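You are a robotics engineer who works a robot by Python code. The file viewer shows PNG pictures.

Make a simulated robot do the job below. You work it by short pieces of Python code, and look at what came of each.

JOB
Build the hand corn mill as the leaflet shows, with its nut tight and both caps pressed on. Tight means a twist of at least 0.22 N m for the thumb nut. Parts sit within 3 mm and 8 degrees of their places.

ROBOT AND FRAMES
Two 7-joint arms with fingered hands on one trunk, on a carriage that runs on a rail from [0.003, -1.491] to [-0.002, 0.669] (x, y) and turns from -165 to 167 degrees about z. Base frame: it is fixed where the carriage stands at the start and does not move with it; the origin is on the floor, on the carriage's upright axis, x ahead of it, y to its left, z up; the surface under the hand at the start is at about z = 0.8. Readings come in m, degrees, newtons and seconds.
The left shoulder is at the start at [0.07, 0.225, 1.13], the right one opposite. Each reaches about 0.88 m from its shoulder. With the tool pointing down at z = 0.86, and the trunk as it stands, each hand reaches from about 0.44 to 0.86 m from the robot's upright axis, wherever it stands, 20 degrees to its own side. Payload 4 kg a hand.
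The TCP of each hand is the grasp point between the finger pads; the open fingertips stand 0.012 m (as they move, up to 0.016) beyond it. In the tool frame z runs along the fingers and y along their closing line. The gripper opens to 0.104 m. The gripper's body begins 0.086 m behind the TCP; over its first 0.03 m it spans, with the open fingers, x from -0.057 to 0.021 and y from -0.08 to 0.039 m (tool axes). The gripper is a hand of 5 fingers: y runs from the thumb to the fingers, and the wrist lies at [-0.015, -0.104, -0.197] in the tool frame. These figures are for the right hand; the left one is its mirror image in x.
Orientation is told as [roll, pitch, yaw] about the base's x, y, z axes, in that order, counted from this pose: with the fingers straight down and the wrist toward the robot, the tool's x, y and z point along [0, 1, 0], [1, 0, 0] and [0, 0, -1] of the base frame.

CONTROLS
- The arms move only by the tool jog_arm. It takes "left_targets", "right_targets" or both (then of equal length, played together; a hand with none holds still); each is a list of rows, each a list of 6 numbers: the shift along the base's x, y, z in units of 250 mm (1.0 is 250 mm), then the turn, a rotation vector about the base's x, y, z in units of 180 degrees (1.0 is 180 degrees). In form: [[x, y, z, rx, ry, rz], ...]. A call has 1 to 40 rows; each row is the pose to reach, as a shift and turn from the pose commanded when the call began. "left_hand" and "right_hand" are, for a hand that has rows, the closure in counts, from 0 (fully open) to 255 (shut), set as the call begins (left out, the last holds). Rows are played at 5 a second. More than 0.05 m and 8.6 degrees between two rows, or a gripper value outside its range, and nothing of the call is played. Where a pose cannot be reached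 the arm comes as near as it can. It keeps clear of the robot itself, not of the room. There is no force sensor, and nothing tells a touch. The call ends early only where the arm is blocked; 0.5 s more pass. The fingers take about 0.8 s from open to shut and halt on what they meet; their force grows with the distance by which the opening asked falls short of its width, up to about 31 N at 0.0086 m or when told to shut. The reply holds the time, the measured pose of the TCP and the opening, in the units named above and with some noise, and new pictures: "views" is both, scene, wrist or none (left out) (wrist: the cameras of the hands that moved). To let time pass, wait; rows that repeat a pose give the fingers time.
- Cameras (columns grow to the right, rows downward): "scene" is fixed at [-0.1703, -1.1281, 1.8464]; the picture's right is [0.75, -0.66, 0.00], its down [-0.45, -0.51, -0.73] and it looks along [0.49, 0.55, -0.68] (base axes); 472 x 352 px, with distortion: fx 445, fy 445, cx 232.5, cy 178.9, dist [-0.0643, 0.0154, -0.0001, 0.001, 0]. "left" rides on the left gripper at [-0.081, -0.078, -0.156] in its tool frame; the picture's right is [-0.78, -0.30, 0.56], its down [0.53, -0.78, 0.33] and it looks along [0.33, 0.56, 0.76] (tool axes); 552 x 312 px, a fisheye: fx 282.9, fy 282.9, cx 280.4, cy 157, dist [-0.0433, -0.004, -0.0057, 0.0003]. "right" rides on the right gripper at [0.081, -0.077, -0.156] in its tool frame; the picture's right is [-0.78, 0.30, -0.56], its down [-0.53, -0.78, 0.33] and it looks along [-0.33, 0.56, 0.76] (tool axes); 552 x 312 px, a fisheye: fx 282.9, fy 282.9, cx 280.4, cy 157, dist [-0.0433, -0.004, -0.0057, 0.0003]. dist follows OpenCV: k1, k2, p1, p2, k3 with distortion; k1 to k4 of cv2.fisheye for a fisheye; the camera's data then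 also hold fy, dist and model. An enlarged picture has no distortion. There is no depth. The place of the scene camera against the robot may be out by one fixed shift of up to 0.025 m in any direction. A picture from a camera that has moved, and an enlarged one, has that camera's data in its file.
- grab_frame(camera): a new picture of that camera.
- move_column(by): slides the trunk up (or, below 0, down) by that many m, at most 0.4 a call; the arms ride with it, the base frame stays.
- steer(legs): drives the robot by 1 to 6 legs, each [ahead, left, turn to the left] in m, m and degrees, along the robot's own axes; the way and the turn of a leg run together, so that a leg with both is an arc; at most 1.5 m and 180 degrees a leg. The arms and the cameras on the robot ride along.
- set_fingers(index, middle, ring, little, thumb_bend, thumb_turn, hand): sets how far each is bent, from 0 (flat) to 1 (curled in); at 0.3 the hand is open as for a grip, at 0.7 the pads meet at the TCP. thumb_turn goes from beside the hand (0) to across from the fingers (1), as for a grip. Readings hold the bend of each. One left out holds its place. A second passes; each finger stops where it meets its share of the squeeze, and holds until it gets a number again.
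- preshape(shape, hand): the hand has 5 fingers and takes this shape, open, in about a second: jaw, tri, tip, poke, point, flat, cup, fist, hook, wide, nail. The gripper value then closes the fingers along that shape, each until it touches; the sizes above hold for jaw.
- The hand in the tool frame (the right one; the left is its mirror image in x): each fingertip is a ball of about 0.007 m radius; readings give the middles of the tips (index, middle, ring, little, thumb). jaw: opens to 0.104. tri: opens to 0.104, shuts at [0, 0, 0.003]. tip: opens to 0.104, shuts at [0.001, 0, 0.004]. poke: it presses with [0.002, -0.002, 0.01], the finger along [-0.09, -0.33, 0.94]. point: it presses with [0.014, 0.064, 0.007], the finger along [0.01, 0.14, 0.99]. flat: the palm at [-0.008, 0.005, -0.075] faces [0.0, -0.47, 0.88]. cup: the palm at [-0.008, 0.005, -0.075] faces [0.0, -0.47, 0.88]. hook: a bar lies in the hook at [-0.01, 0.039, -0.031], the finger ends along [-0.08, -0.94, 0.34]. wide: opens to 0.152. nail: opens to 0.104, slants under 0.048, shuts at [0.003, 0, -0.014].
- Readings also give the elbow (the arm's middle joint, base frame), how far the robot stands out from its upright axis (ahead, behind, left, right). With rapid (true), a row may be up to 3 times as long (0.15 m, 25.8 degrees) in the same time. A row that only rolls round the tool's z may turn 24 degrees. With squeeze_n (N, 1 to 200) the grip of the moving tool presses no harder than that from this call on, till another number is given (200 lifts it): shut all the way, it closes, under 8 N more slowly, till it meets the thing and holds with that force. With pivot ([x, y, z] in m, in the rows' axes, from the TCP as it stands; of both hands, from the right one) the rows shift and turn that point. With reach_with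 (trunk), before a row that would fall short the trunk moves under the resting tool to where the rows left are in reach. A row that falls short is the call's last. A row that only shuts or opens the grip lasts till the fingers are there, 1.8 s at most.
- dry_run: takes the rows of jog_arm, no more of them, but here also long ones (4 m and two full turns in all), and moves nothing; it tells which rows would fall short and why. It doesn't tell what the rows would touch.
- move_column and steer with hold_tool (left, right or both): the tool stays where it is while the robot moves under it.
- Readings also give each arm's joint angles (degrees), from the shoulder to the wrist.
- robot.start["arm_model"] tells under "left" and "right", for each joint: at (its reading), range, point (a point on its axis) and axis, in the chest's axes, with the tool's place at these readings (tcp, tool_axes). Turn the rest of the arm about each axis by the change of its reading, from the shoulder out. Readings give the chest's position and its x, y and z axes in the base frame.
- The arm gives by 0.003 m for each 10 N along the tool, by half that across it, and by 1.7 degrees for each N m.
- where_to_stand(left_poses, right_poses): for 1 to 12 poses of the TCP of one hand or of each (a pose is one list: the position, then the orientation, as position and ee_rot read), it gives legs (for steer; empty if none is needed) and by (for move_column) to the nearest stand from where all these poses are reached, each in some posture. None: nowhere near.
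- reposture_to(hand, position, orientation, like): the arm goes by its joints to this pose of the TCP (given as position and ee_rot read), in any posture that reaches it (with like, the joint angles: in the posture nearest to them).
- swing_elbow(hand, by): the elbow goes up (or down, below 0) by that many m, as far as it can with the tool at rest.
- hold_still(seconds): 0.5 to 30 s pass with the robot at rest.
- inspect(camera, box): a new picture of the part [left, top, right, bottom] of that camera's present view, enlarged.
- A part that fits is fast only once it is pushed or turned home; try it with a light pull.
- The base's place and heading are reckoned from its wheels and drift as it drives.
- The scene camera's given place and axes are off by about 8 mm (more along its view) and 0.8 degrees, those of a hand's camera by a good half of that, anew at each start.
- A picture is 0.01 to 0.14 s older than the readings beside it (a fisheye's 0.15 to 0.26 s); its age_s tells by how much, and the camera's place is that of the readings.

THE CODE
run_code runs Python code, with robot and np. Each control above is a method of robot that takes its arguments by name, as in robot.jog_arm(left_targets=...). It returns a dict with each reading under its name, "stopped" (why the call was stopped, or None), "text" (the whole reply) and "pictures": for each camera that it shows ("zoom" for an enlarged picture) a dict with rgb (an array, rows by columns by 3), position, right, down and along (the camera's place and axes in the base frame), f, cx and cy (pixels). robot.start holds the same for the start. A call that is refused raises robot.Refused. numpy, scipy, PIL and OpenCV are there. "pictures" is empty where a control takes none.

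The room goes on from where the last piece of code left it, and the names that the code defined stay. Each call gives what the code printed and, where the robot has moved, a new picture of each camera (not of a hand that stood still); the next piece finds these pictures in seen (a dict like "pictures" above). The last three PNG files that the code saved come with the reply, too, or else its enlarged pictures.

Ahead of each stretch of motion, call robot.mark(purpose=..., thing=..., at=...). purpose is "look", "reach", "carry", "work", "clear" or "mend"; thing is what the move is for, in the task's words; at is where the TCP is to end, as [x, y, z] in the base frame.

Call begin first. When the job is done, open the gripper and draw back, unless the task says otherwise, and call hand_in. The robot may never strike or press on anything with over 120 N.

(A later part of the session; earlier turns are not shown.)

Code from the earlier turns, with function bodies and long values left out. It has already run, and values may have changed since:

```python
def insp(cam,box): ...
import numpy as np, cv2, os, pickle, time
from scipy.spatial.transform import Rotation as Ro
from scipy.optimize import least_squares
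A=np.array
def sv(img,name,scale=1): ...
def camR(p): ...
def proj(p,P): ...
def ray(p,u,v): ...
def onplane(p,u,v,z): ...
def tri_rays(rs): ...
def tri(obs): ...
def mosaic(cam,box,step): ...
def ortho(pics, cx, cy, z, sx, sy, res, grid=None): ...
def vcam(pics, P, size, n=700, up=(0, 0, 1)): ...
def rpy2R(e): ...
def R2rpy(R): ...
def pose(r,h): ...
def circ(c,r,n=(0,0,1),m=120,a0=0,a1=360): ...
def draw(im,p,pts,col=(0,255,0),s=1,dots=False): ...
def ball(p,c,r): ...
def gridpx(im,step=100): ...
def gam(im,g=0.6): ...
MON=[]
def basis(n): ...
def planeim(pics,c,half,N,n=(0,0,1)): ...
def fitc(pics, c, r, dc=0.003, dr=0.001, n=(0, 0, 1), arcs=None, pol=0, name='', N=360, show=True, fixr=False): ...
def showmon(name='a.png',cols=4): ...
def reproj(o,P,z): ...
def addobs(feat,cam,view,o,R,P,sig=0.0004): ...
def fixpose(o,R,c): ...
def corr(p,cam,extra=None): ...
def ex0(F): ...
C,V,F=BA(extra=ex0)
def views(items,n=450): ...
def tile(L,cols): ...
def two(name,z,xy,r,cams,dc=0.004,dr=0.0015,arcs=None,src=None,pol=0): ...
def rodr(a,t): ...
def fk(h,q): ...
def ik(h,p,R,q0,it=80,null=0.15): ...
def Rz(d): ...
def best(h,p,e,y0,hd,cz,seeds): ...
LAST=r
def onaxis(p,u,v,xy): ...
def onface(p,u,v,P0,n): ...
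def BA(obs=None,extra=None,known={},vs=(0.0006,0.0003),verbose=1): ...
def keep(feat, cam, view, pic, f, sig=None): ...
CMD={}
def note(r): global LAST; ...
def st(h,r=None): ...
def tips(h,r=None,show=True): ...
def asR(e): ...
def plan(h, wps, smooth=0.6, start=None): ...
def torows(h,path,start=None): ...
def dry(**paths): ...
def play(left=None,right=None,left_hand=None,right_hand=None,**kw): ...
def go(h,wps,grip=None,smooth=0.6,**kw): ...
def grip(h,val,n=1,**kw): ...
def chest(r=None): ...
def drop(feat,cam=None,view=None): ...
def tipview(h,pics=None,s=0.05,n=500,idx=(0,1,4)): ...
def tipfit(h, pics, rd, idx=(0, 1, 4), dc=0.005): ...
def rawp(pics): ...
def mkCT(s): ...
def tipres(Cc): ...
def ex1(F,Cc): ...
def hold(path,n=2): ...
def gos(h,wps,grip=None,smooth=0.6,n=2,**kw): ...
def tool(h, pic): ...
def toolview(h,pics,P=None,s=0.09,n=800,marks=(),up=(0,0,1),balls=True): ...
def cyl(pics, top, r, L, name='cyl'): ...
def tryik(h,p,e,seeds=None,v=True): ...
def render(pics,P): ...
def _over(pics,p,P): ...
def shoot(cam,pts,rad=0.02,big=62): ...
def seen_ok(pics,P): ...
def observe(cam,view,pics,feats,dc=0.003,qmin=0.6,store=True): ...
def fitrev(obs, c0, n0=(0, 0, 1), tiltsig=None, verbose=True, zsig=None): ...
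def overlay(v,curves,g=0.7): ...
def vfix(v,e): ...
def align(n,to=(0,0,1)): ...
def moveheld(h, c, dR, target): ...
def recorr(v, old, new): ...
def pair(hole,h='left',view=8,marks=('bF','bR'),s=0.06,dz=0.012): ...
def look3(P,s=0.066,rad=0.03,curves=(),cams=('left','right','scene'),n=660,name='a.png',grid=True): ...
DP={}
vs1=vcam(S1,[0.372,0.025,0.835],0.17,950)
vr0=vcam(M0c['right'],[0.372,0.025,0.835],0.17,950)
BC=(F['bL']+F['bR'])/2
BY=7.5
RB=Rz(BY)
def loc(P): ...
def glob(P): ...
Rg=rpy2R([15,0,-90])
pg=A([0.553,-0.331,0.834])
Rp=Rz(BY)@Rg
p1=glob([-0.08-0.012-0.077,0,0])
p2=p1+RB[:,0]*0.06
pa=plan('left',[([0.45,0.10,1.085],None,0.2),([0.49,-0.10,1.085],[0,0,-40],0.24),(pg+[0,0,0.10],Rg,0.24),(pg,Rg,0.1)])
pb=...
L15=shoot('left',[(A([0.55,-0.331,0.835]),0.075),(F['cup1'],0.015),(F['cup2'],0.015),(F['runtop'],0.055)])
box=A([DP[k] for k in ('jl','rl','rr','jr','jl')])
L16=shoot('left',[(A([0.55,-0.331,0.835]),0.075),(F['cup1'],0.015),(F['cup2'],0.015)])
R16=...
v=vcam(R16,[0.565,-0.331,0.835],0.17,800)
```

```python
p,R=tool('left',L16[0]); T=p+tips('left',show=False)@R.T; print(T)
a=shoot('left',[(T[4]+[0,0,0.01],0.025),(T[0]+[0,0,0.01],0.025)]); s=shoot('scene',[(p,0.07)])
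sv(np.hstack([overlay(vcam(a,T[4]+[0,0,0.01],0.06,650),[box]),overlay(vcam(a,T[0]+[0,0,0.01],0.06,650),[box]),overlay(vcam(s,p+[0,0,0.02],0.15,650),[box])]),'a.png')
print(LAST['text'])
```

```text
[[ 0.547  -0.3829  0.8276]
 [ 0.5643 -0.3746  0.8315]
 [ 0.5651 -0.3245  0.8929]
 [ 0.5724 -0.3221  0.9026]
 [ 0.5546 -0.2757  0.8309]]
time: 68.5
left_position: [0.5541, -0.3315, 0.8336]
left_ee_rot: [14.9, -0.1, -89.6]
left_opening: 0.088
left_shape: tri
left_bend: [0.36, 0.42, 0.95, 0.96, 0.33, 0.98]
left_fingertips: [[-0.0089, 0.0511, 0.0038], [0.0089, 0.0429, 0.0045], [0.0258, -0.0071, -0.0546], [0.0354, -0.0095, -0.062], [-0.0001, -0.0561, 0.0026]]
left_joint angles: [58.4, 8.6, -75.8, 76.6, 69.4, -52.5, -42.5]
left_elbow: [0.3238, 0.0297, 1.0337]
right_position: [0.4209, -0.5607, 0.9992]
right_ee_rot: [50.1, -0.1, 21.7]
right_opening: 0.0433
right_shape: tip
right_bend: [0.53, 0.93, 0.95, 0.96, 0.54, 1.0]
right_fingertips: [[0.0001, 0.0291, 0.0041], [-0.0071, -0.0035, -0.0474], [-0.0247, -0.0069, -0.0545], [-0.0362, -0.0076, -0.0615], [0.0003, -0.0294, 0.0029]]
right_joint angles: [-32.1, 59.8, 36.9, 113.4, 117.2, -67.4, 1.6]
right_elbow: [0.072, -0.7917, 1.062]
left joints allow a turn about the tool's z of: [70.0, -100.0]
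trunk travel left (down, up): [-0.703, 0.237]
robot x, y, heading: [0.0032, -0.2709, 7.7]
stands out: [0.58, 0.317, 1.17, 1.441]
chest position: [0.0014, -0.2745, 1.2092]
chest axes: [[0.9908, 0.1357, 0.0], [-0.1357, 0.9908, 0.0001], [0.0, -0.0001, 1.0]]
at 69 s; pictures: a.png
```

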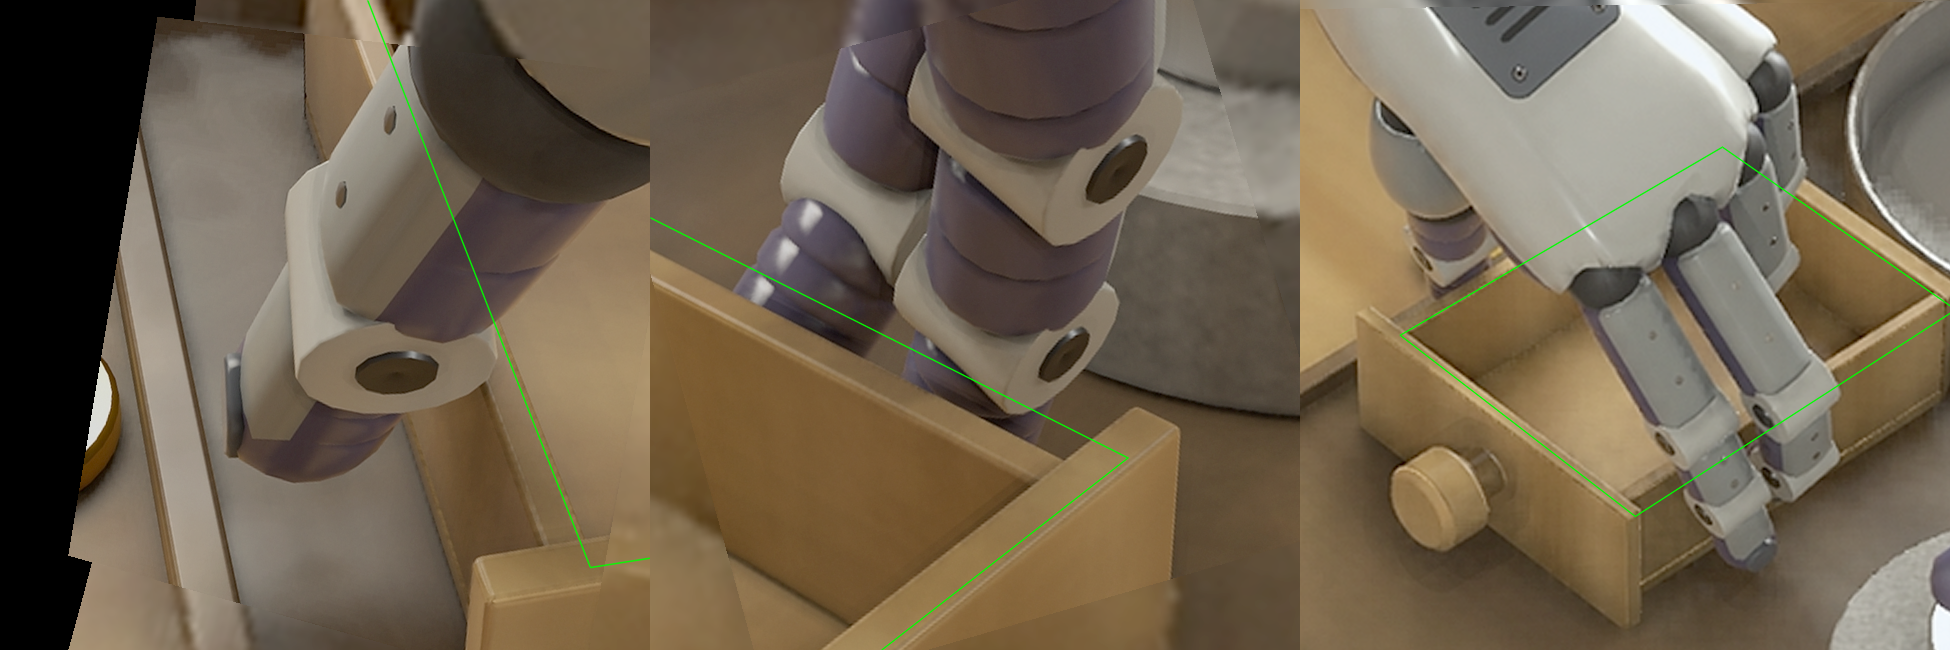

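```python
pg=CMD['left'][0]+[0,0.0055,0.0062]
robot.mark(purpose='mend',thing='drawer',at=pg.tolist())
play(left=[CMD['left']]+plan('left',[(pg,None,0.02)],smooth=0.3),left_hand=0); tips('left')
grip('left',255,n=1,squeeze_n=16)
L17=shoot('left',[(A([0.55,-0.331,0.835]),0.075),(F['cup1'],0.015),(F['cup2'],0.015)]); R17=shoot('right',[(A([0.565,-0.331,0.835]),0.08)])
v=vcam(R17,[0.565,-0.331,0.835],0.17,800)
sv(np.hstack([toolview('left',L17,s=0.17,marks=[box,A([DP['fl'],DP['fr']])]),overlay(v,[box,A([DP['fl'],DP['fr'],DP['fbr']])])]),'a.png')
```

```text
left t 70.5 [0.5522, -0.3267, 0.8402] [14.9, -0.1, -89.6] open 0.1025 off mm [-0.8 -1.2  0. ] deg [-0.1  0.1  0.4] q [58.8, 9.6, -75.4, 78.1, 69.6, -53.3, -42.1] elbow [0.324, 0.0353, 1.0364] chest z 1.2092
left tri bend [0.31, 0.3, 0.95, 0.96, 0.3, 0.97] tips mm [[-8.8, 57.6, 2.4], [9.3, 58.7, 4.2], [25.8, -7.1, -54.6], [35.4, -9.5, -62.0], [0.1, -60.0, 2.6]]
left t 71.9 [0.5523, -0.3266, 0.8402] [14.9, -0.1, -89.6] open 0.082 off mm [-0.7 -1.1  0. ] deg [-0.1  0.1  0.4] q [58.8, 9.6, -75.4, 78.1, 69.6, -53.3, -42.1] elbow [0.324, 0.0353, 1.0364] chest z 1.2092
left tri bend [0.35, 0.4, 0.97, 0.98, 0.41, 0.99] tips mm [[-8.5, 49.5, 5.3], [9.2, 47.3, 3.8], [24.9, -6.8, -58.0], [35.6, -8.3, -64.3], [-0.1, -44.0, 2.7]]
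at 72 s; pictures: scene, left, a.png
```

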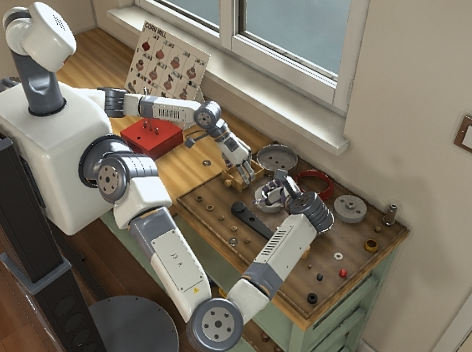

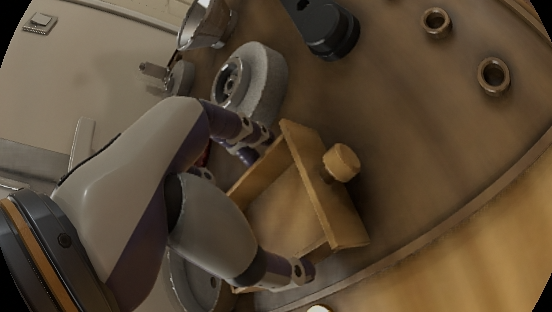

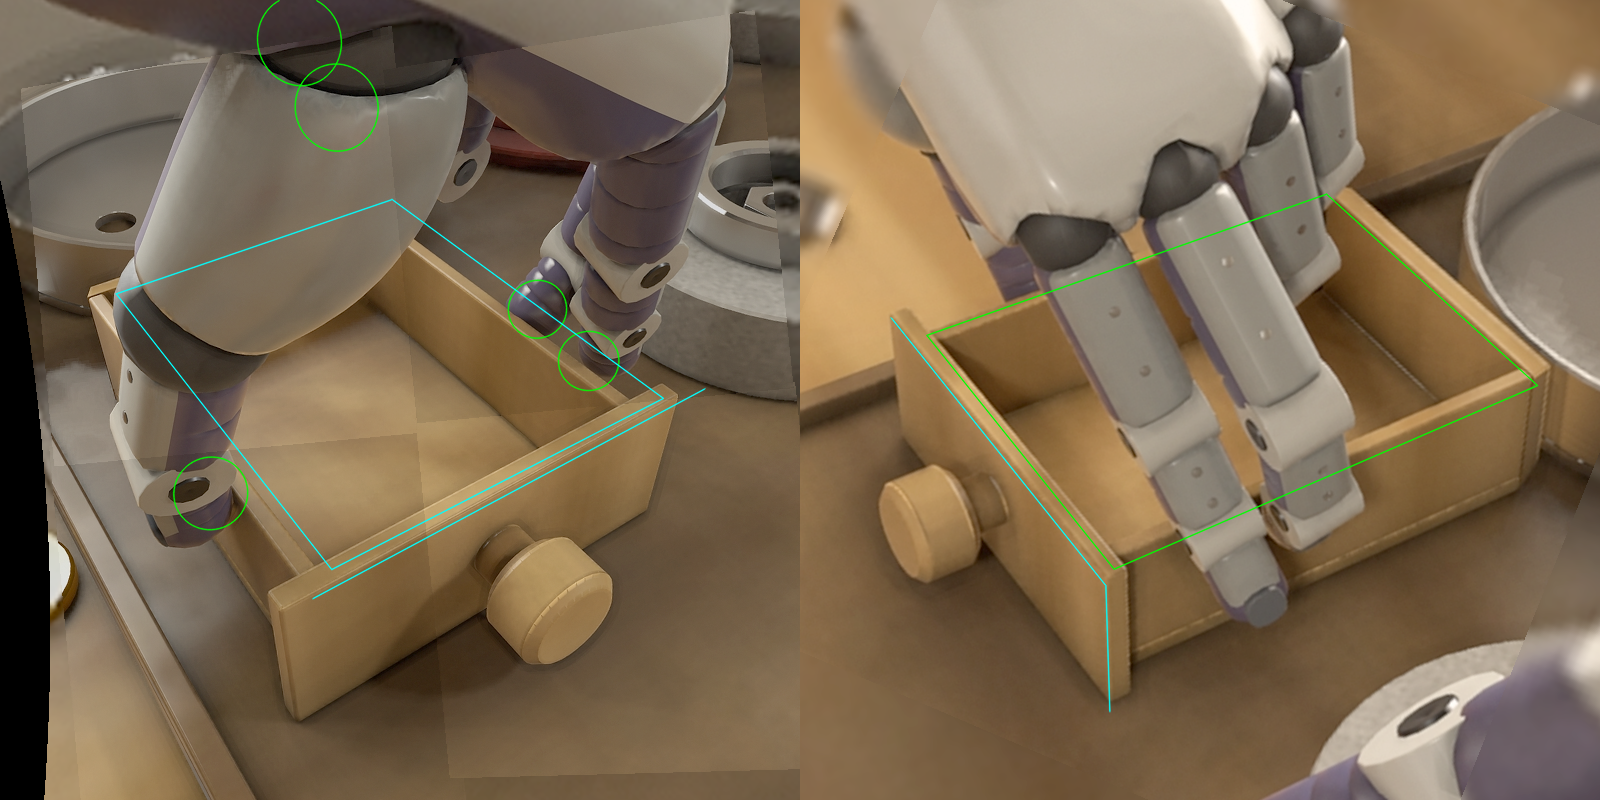

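```python
p0=CMD['left'][0]
p1=glob([-0.08-0.012-0.077,0.0015,0]); p1[2]=p0[2]+0.0035
robot.mark(purpose='carry',thing='drawer',at=(p1+RB[:,0]*0.06).tolist())
pb=hold(plan('left',[(p0+[-0.006,0,0.07],None,0.10),([0.34,-0.16,0.91],Rp,0.2),([0.282,0.0,0.90],None,0.2),(p1+[-0.002,0,0.02],None,0.1),(p1,None,0.06)]),3)
if dry(left=pb): play(left=pb); tips('left')
note(robot.hold_still(seconds=0.5)); st('left')
mouth=glob([-0.08,0,-0.034])
L18=shoot('left',[(p1+[0.02,0,-0.01],0.085),(mouth,0.05)]); R18=shoot('right',[(mouth-RB[:,0]*0.05,0.10),(mouth,0.055),(F['cup1'],0.015),(F['cup2'],0.015),(F['wA'],0.02),(F['panC'],0.04),(F['bF'],0.015)])
_=observe('right',18,R18,['cup1','cup2','wA','panC','bF'],0.005,qmin=0.5); MON.clear()
slot=A([glob(q) for q in ([-0.08,0.0416,-0.0165],[-0.08,-0.0426,-0.0165],[-0.08,-0.0426,-0.0513],[-0.08,0.0416,-0.0513],[-0.08,0.0416,-0.0165])])
btop=A([glob([a*0.08,b*0.08,0]) for a,b in ((1,1),(1,-1),(-1,-1),(-1,1),(1,1))])
vL=vcam(L18,p1+[0.02,0,-0.01],0.19,950); vR=vcam(R18,mouth-RB[:,0]*0.05,0.22,950)
sv(np.hstack([gridpx(overlay(vL,[slot,btop])),gridpx(overlay(vR,[slot,btop]))]),'a.png')
```

```text
dry left 25 every row is in reach
left t 77.2 [0.2831, 0.0145, 0.8414] [14.9, 0.3, -82.7] open 0.0819 off mm [ 1.3  0.3 -2.3] deg [ 0.3  0.1 -0.2] q [37.3, 87.7, -76.0, 132.9, 85.7, -29.0, -62.1] elbow [0.0176, 0.2974, 1.1858] chest z 1.2091
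left tri bend [0.35, 0.4, 1.0, 1.0, 0.42, 0.99] tips mm [[-9.0, 49.6, 5.9], [9.2, 47.3, 3.8], [24.5, -4.0, -65.2], [37.4, -5.3, -70.4], [-0.1, -44.0, 2.7]]
left t 77.7 [0.2831, 0.0145, 0.8415] [14.9, 0.3, -82.7] open 0.0819 off mm [ 1.3  0.3 -2.2] deg [ 0.3  0.1 -0.2] q [37.3, 87.7, -76.0, 132.9, 85.7, -29.0, -62.1] elbow [0.0176, 0.2974, 1.1858] chest z 1.2091
right 18 {'cup1': (0.6, -1.8, 0.93), 'cup2': (0.5, -1.8, 1.0), 'wA': (0.5, -2.0, 0.87), 'panC': (-0.4, -2.3, 0.8), 'bF': (1.2, -0.3, 0.47)}
at 78 s; pictures: scene, left, a.png
```

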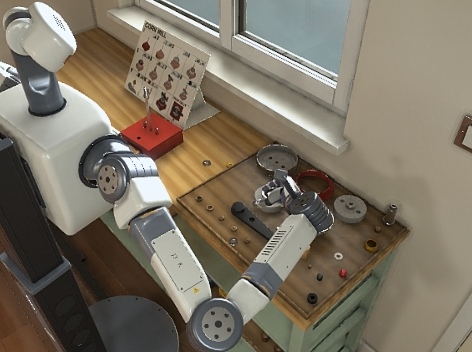

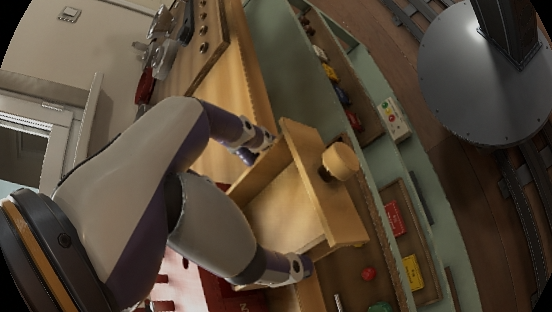

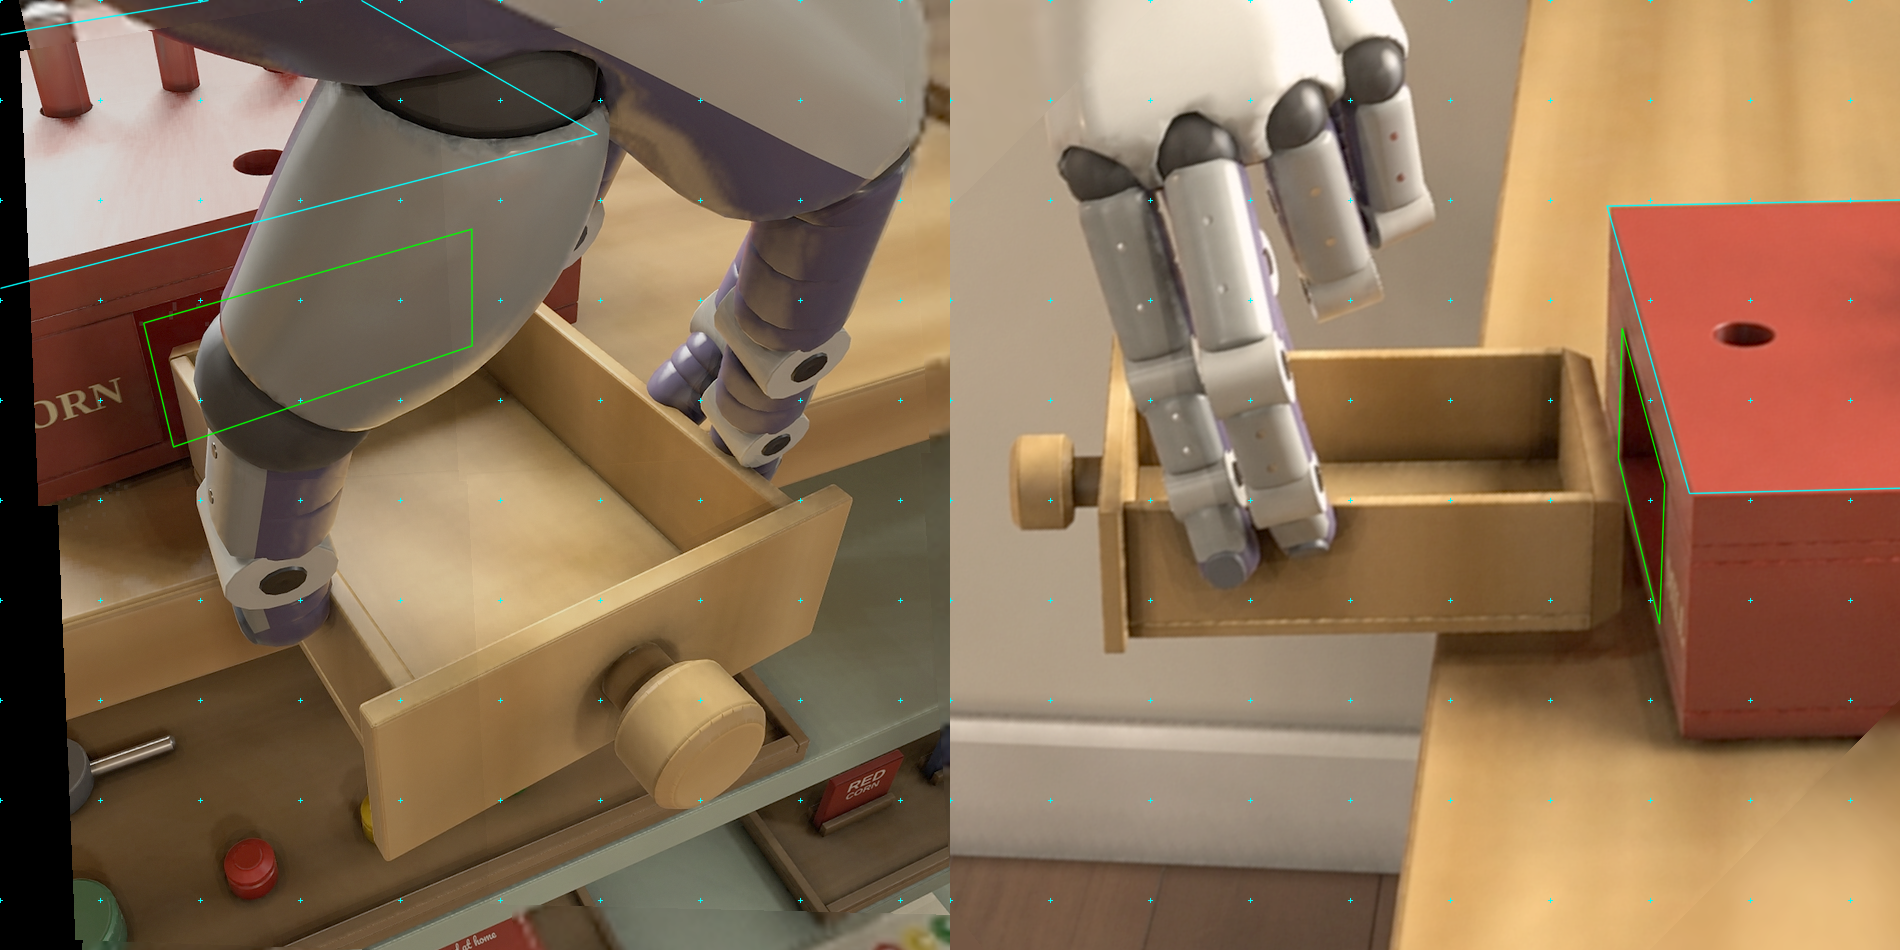

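```python
lib11=r'''
def camfix(v,pts,sr=0.002,st_=0.002,verbose=True):
    # shift and turn a (virtual) camera a little so that known points fall on their pixels
    o=A(v['position'],float); R=camR(v); ds=[R.T@ray(v,u,w) for _,u,w in pts]; Ps=A([P for P,_,_ in pts])
    def res(x):
        o2,R2=fixpose(o,R,x); e=(Ps-o2)@R2; L=np.linalg.norm(e,axis=1)[:,None]
        return np.r_[((e-A(ds)*L)/0.0004).ravel(),x[:3]/sr,x[3:]/st_]
    s=least_squares(res,np.zeros(6),x_scale=0.001,loss='soft_l1'); o2,R2=fixpose(o,R,s.x)
    if verbose: print('camfix deg',np.degrees(s.x[:3]).round(2),'mm',((o2-o)*1000).round(1),'res',(np.linalg.norm(s.fun[:-6].reshape(-1,3),axis=1)*0.4).round(1))
    return {**v,'position':o2,'right':R2[:,0],'down':R2[:,1],'along':R2[:,2]}
def pnp(obs,p0,R0_):
    rs=[(A(m,float),A(v['position'],float),ray(v,u,w)) for m,v,u,w in obs]
    def res(x):
        R=Ro.from_rotvec(x[3:]).as_matrix()@R0_; return np.concatenate([np.cross(x[:3]+R@m-o,d) for m,o,d in rs])/0.0004
    s=least_squares(res,np.r_[p0,0,0,0],x_scale=0.001,loss='soft_l1'); print('pnp res',(np.linalg.norm(s.fun.reshape(-1,3),axis=1)*0.4).round(1))
    return s.x[:3],Ro.from_rotvec(s.x[3:]).as_matrix()@R0_
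'''
open('/workdir/lib10.py','w').write(lib11); exec(lib11)
vL2=camfix(vL,[(slot[0],135,312),(slot[3],164,437),(BC,179,83),(F['bL'],66,104)],sr=0.003,st_=0.003)
vR2=camfix(vR,[(btop[3],660,206),(btop[2],740,493),(F['bF'],794,334),(slot[1],715,483)])
fl,fr,fbl,fbr,rl,rr,rbr=[-0.005,0.0468,0.003],[-0.005,-0.0468,0.003],[-0.005,0.0468,-0.0325],[-0.005,-0.0468,-0.0325],[0.1025,0.0404,0],[0.1025,-0.0404,0],[0.1025,-0.0404,-0.0325]
pd,Rd=pnp([(fl,vL2,372,728),(fr,vL2,853,498),(fbl,vL2,390,861),(fbr,vL2,811,633),(rl,vL2,170,357),(fr,vR2,149,512),(fbr,vR2,154,652),(rr,vR2,643,500),(rbr,vR2,641,628),(rl,vR2,613,348)],p1-[0.03,0,0],RB)
print('front',(loc(pd)*1000).round(1),'rear top',(loc(pd+Rd@[0.1025,0,0])*1000).round(1),'turn',Ro.from_matrix(RB.T@Rd).as_euler('xyz',degrees=True).round(1))
dm=lambda L:A([pd+Rd@A(q) for q in L])
sv(np.hstack([overlay(x,[slot,btop,dm([fl,fr,fbr,fbl,fl]),dm([[0,0.0404,0],rl,rr,[0,-0.0404,0],[0,-0.0404,-0.0325],rbr,rr])]) for x in (vL2,vR2)]),'a.png')
```

```text
camfix deg [-0.08  0.05 -0.05] mm [ 0.6 -1.2 -3.2] res [0.4 0.2 0.3 0.8]
camfix deg [ 0.01 -0.05 -0.04] mm [ 0.1 -0.2 -0. ] res [0.2 0.3 0.6 0.4]
pnp res [0.1 0.3 0.6 0.1 0.1 0.3 0.7 0.2 0.3 0.2]
front [-198.     0.2  -20.7] rear top [-95.5  -0.8 -20.6] turn [ 0.  -0.1 -0.5]
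at 78 s; pictures: a.png
```

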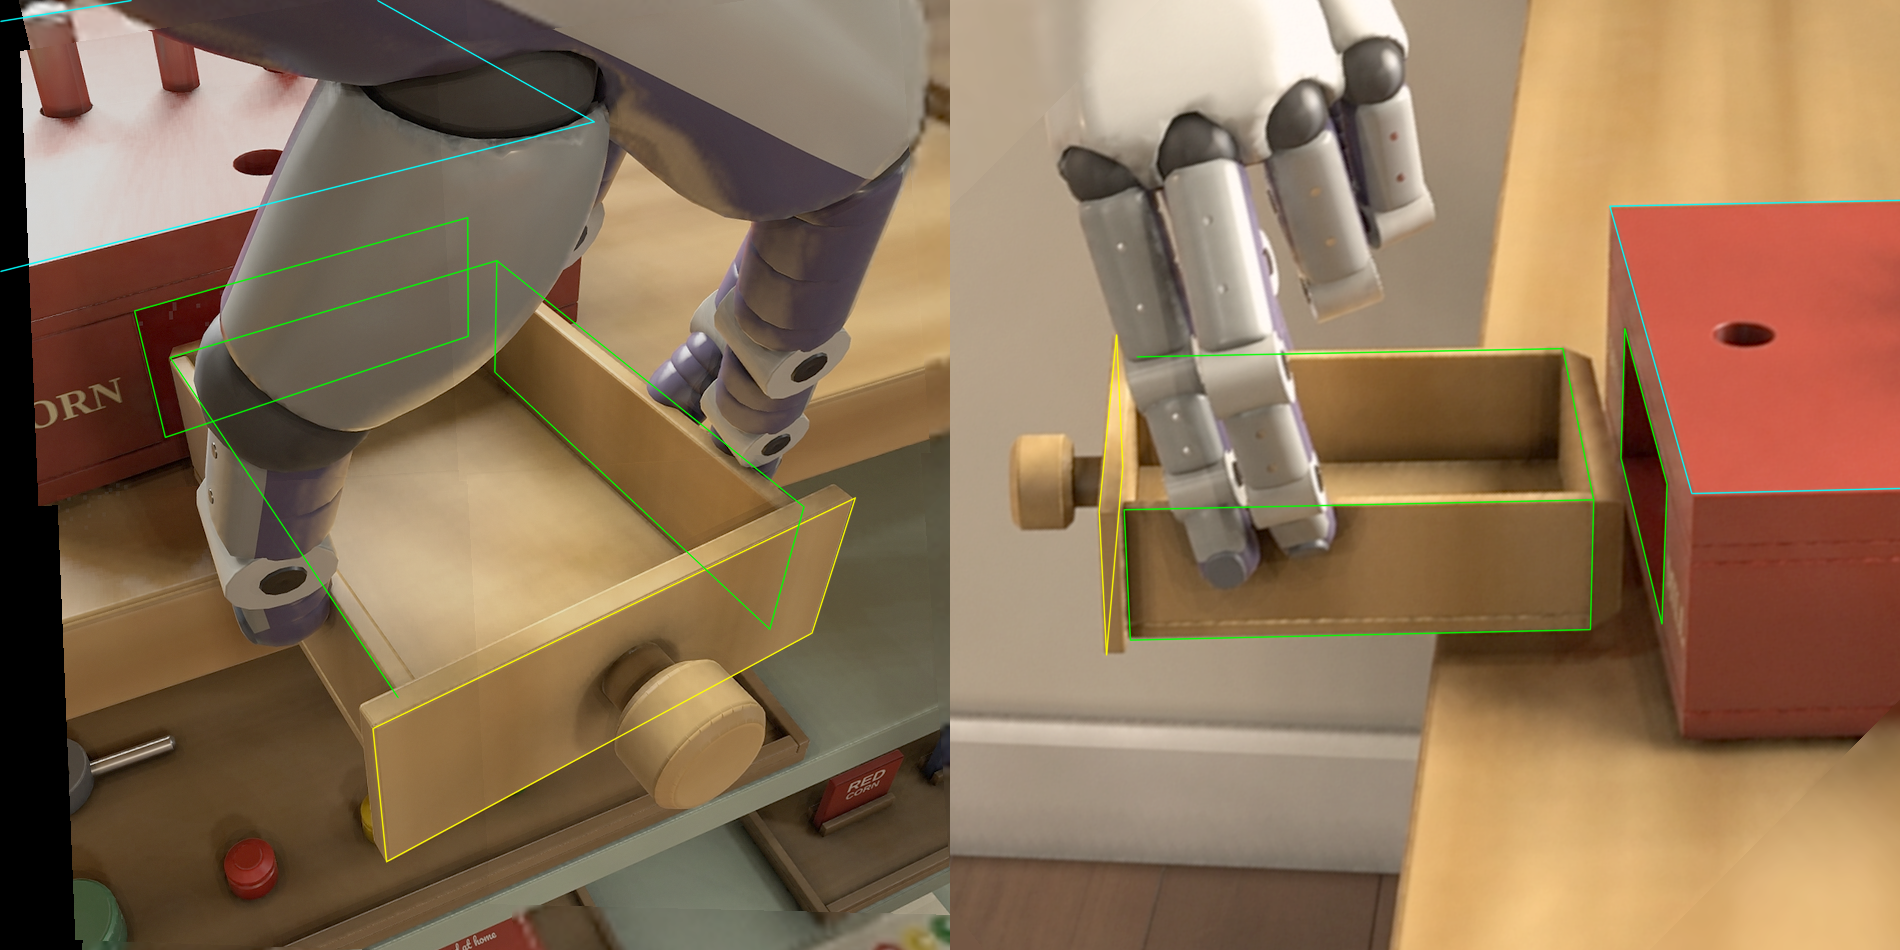

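```python
print(tool('left',L18[0])[0],CMD['left'][0])
rear=pd+Rd@[0.1025,0,0]
pn,Rn=moveheld('left',rear,Rz(0.5),glob([-0.0895,-0.0005,-0.0178]))
gos('left',[(pn,Rn,0.015)],smooth=0.3)
R19=shoot('right',[(mouth-RB[:,0]*0.05,0.10),(mouth,0.055),(F['bF'],0.015)])
R19=[{**q,'position':R18[0]['position'],'right':R18[0]['right'],'down':R18[0]['down'],'along':R18[0]['along']} for q in R19]
vR=vcam(R19,mouth-RB[:,0]*0.05,0.22,950); vR={**vR2,'rgb':vR['rgb']}
pd=glob([-0.0895-0.1025,-0.0005,-0.0178]); Rd=RB
sv(gridpx(overlay(vR,[slot,btop,dm([fl,fr,fbr,fbl,fl]),dm([[0,0.0404,0],rl,rr,[0,-0.0404,0],[0,-0.0404,-0.0325],rbr,rr])]))[200:750],'a.png',2)
```

```text
[0.2829 0.0146 0.8442] [0.2818 0.0142 0.8437]
left t 78.9 [0.2887, 0.0147, 0.8456] [15.0, 0.3, -82.1] open 0.0819 off mm [ 1.   0.1 -0.9] deg [ 0.3  0.  -0.1] q [37.9, 87.1, -75.3, 132.6, 85.6, -29.8, -60.9] elbow [0.0206, 0.3005, 1.1836] chest z 1.2091
at 79 s; pictures: scene, left, a.png
```

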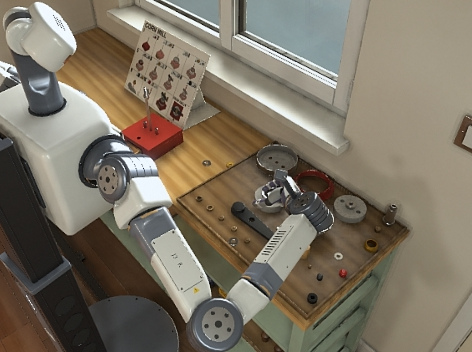

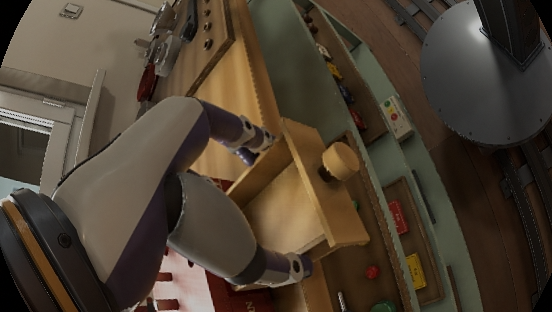

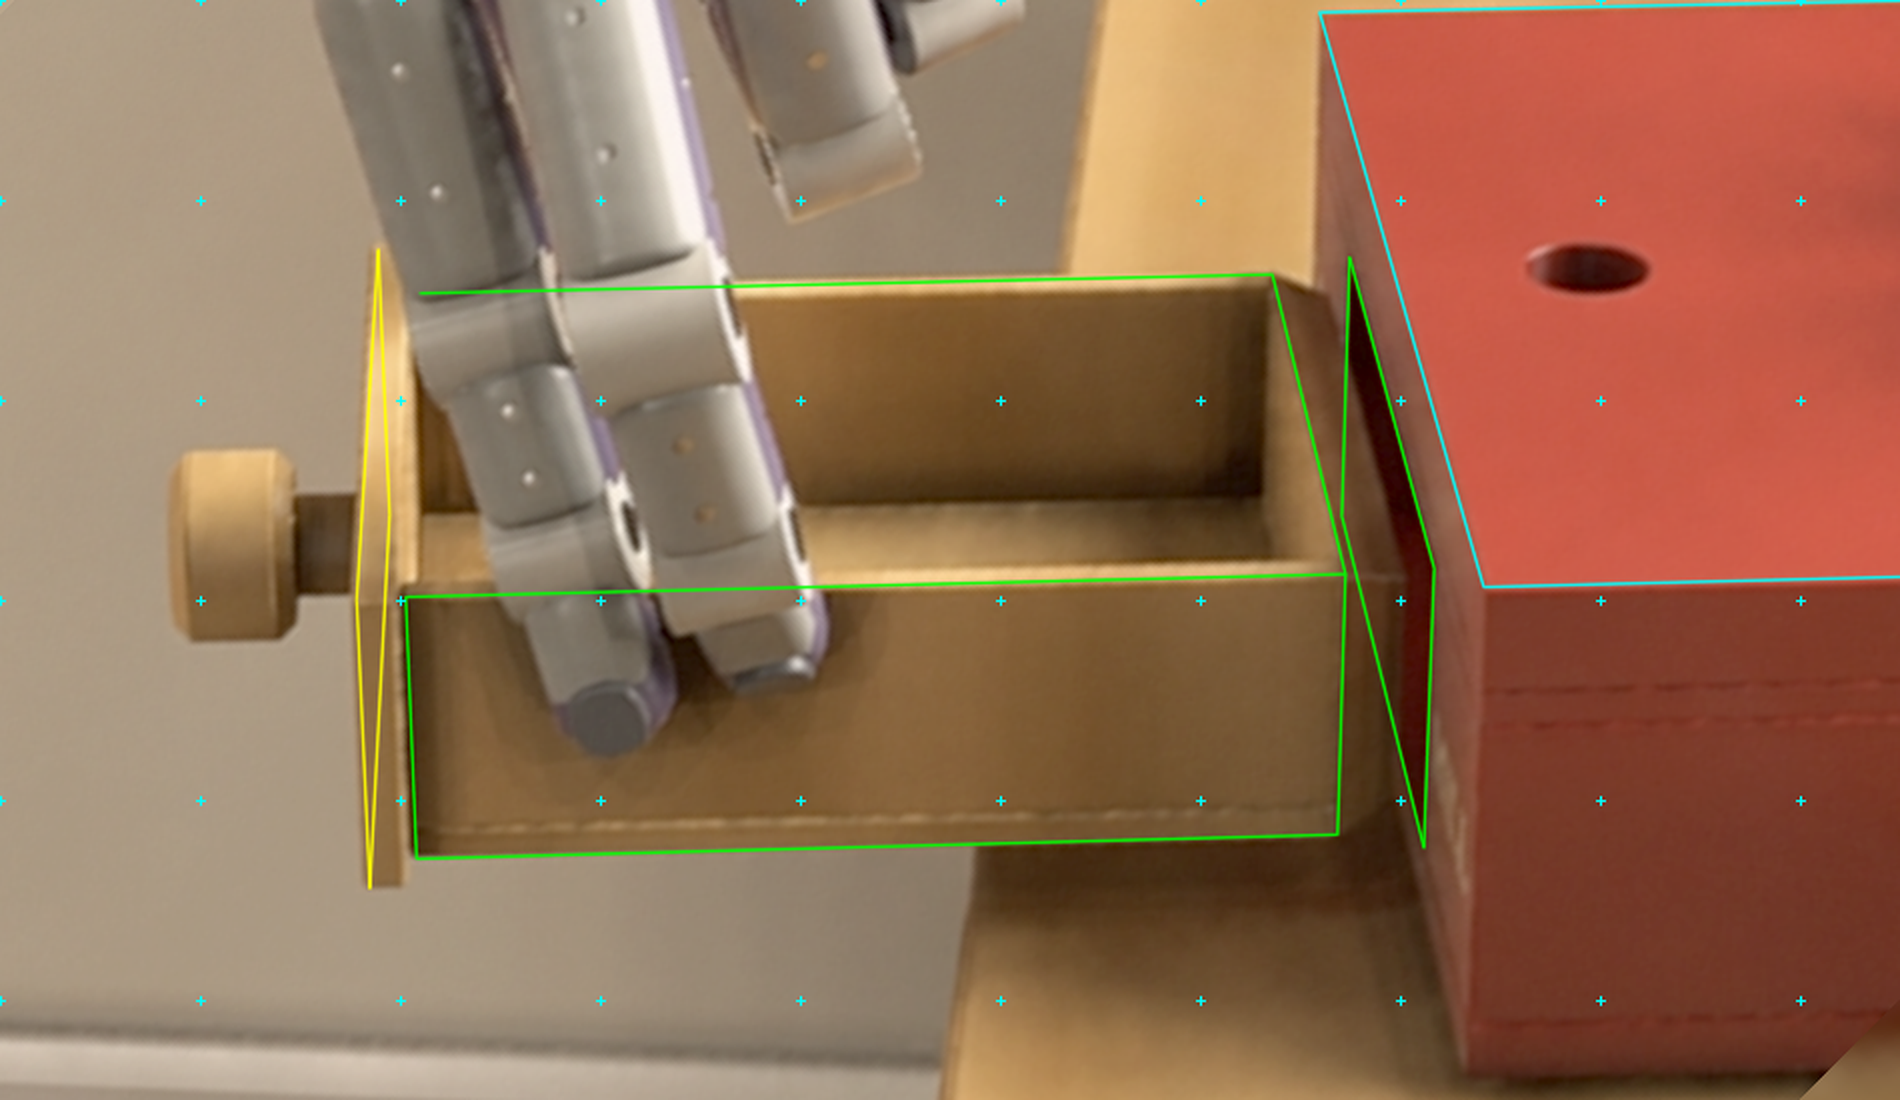

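```python
p0=CMD['left'][0]
robot.mark(purpose='work',thing='drawer',at=(p0+RB[:,0]*0.058).tolist())
gos('left',[(p0+RB[:,0]*0.016,None,0.03),(p0+RB[:,0]*0.058,None,0.06)],smooth=0.4); tips('left')
def sideview(name='a.png'):
    R_=shoot('right',[(mouth-RB[:,0]*0.05,0.10),(mouth,0.055)])
    R_=[{**q,'position':R18[0]['position'],'right':R18[0]['right'],'down':R18[0]['down'],'along':R18[0]['along']} for q in R_]
    v={**vR2,'rgb':vcam(R_,mouth-RB[:,0]*0.05,0.22,950)['rgb']}
    sv(overlay(v,[slot,btop,dm([fl,fr,fbr,fbl,fl])])[100:750],name,1.5)
pd=pd+RB[:,0]*0.058; sideview()
```

```text
left t 81.2 [0.3444, 0.0227, 0.846] [15.2, -0.1, -82.1] open 0.0819 off mm [-0.8  0.5 -0.5] deg [-0.1 -0.2 -0.1] q [41.3, 80.1, -71.4, 124.1, 92.2, -36.2, -64.7] elbow [0.0511, 0.2972, 1.1554] chest z 1.2091
left tri bend [0.35, 0.4, 1.0, 1.0, 0.42, 0.99] tips mm [[-9.0, 49.6, 5.9], [8.2, 47.8, 3.3], [24.5, -4.0, -65.2], [37.4, -5.3, -70.4], [-0.1, -44.0, 2.7]]
at 81 s; pictures: scene, left, a.png
```

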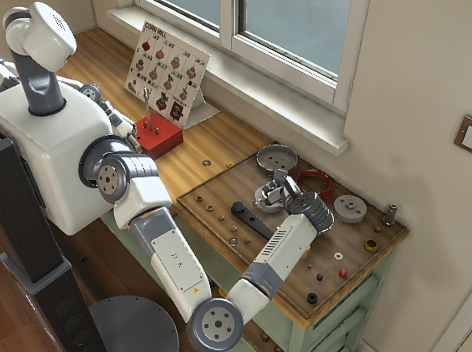

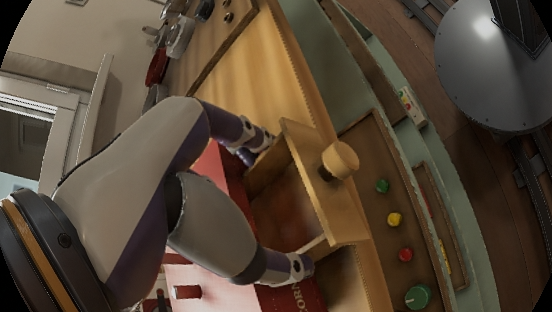

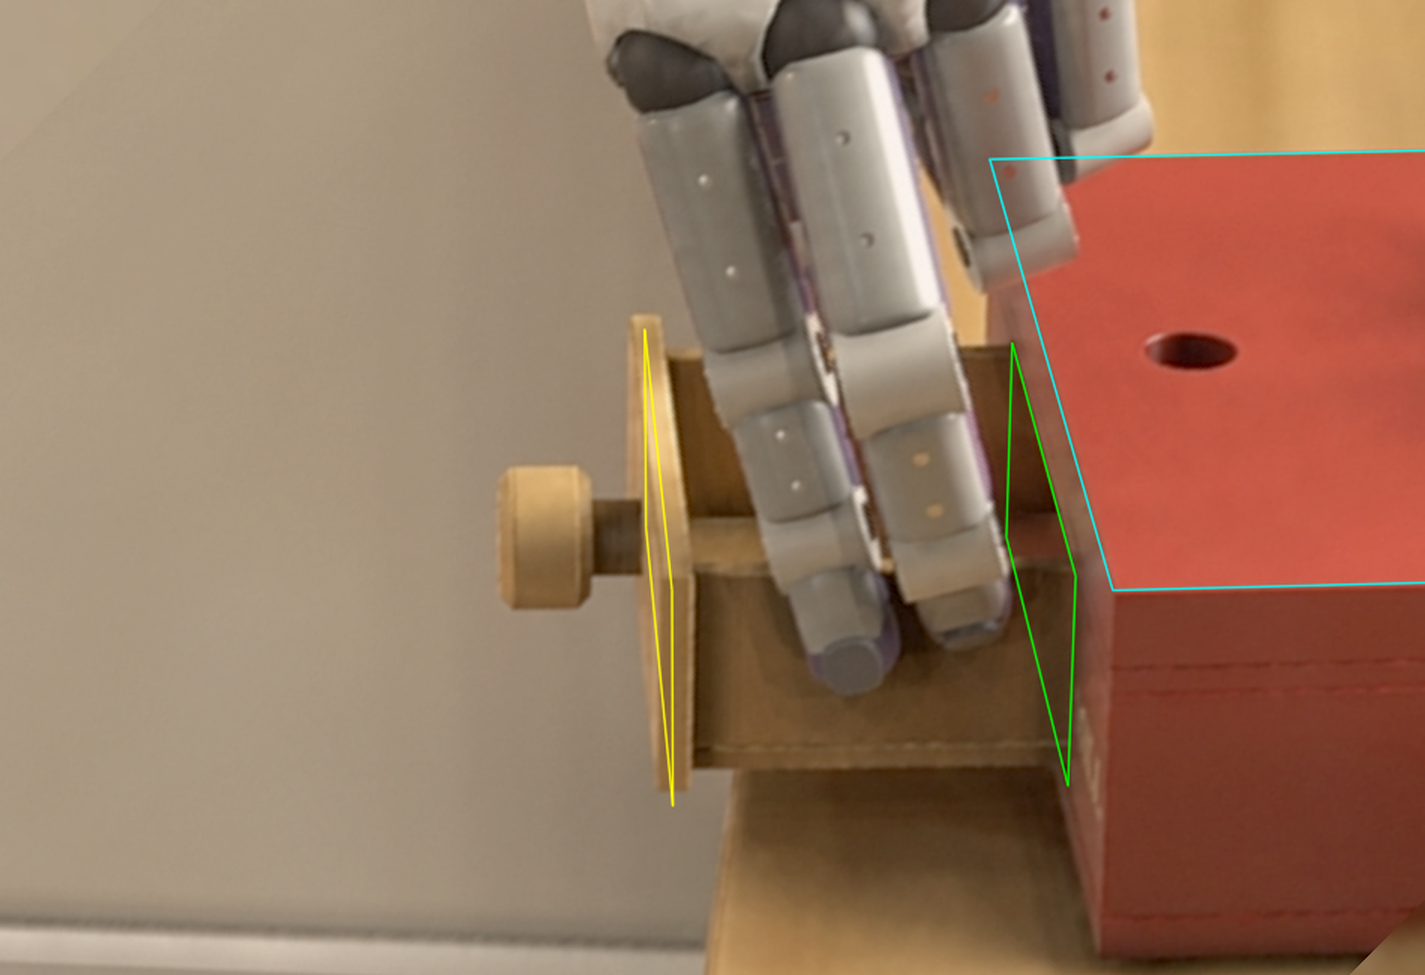

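```python
p0=CMD['left'][0]; X=RB[:,0]; Y=RB[:,1]; up=A([0,0,1.])
robot.mark(purpose='work',thing='drawer',at=(p0-X*0.018).tolist())
path=[CMD['left']]+plan('left',[(p0+0.022*up-0.003*X,None,0.08),(p0+0.023*up-0.03*X,None,0.10)],smooth=0.3)
play(left=path,left_hand=0)
pk0=p0-0.083*X+0.005*Y-0.008*up
path=hold(plan('left',[(p0+0.023*up-0.081*X+0.005*Y,None,0.10),(pk0,None,0.08),(pk0+0.055*X,None,0.05)],smooth=0.4))
play(left=path,left_hand=255); tips('left')
pd=glob([-0.08,-0.0005,-0.0187]); sideview()
```

```text
left t 87.8 [0.3154, 0.0163, 0.8704] [15.2, -0.1, -82.1] open 0.0973 off mm [-0.1 -2.   0.9] deg [-0.1 -0.2 -0.1] q [40.8, 85.8, -70.8, 131.2, 91.1, -35.1, -61.6] elbow [0.0277, 0.2971, 1.1802] chest z 1.2091
left t 91.5 [0.3175, 0.0199, 0.8381] [15.2, -0.2, -82.2] open 0.024 off mm [ 0.7 -3.6 -0.4] deg [-0.2 -0.2 -0.2] q [37.3, 83.4, -72.1, 127.2, 90.5, -32.1, -65.4] elbow [0.0364, 0.2979, 1.1674] chest z 1.2093
left tri bend [0.66, 0.67, 0.97, 0.98, 0.59, 1.0] tips mm [[-8.2, 13.6, 3.7], [8.8, 12.9, 2.9], [24.9, -7.5, -58.0], [35.8, -8.5, -64.2], [-0.9, -14.8, 0.0]]
at 92 s; pictures: scene, left, a.png
```

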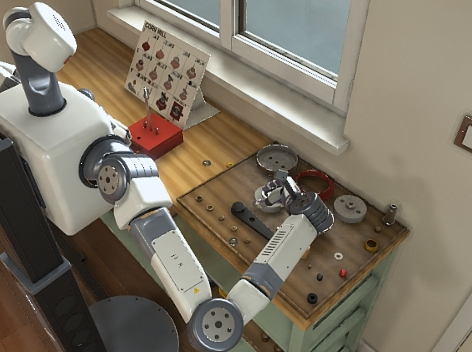

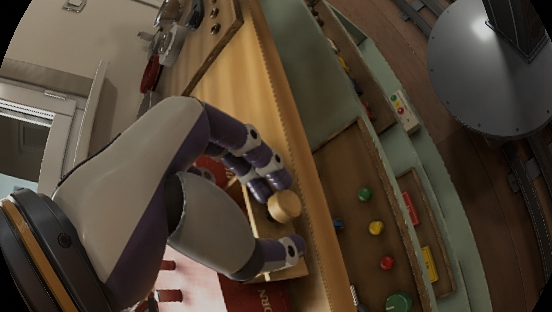

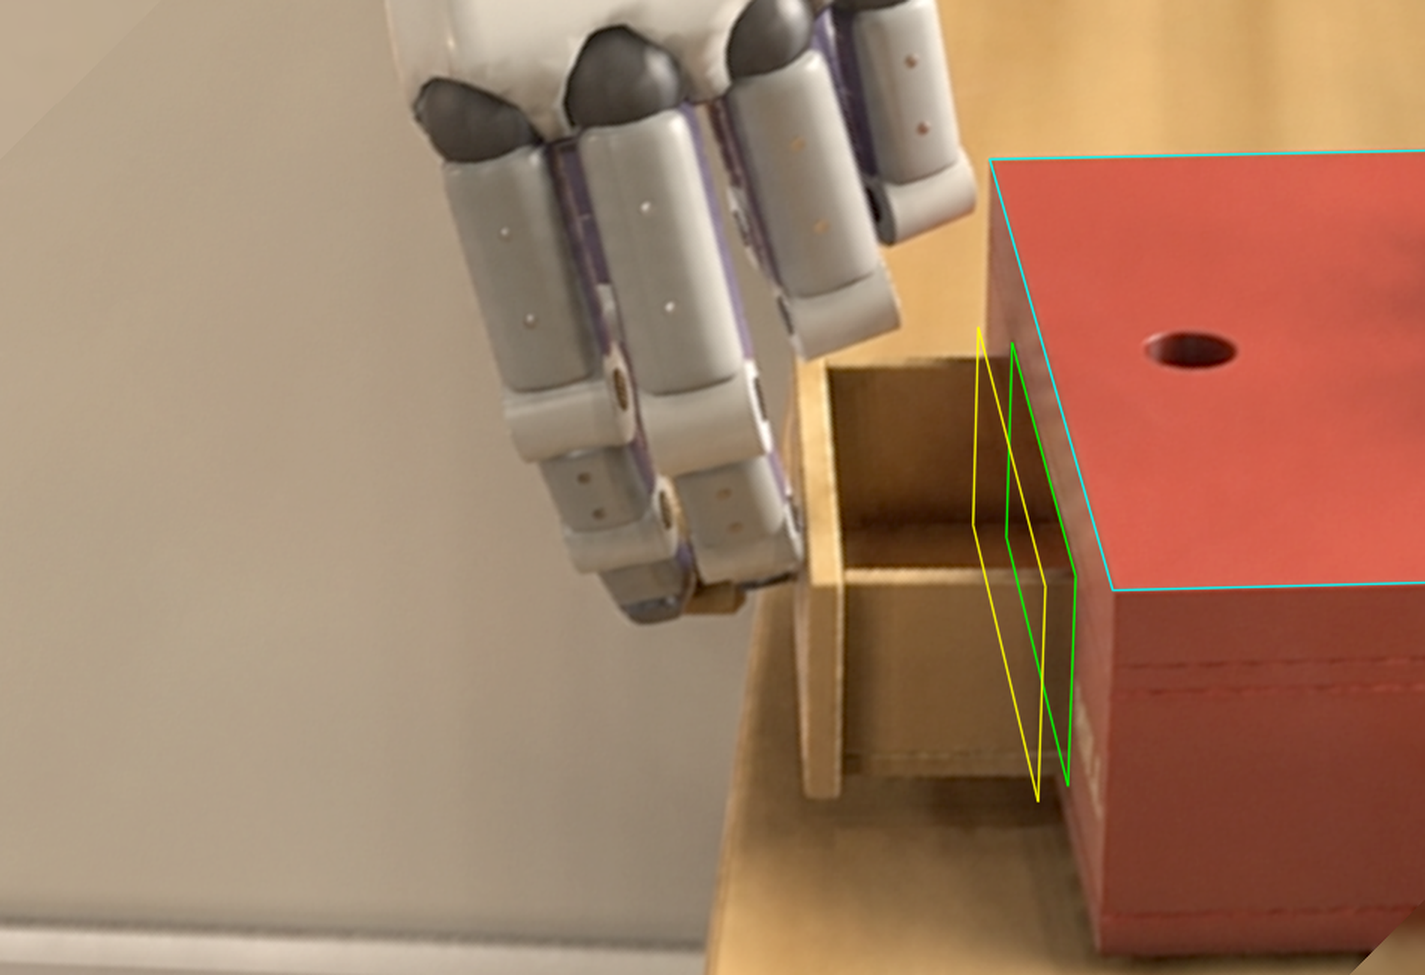

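```python
e=onface({**vR2},843/1.5,(585/1.5)+100,glob([0,-0.0409,0]),Y); gap=-0.08-loc(e)[0]; print('gap',gap)
p0=CMD['left'][0]
gos('left',[(p0+(gap+0.0005)*X+0.001*up,None,0.035)],smooth=0.4); tips('left'); sideview()
```

```text
gap 0.03368368368253388
left t 93.5 [0.3486, 0.0224, 0.8397] [15.0, -0.4, -82.4] open 0.0138 off mm [-2.1 -5.6  0.2] deg [-0.4 -0.1 -0.4] q [45.7, 79.4, -76.5, 122.3, 94.4, -35.3, -67.0] elbow [0.0589, 0.2951, 1.1576] chest z 1.2076
left tri bend [0.65, 0.67, 1.0, 1.0, 0.62, 1.0] tips mm [[-8.3, 11.5, 4.2], [9.8, 11.4, 3.9], [24.8, -4.3, -64.4], [36.6, -6.3, -70.6], [-1.0, -12.9, 0.0]]
at 94 s; pictures: scene, left, a.png
```

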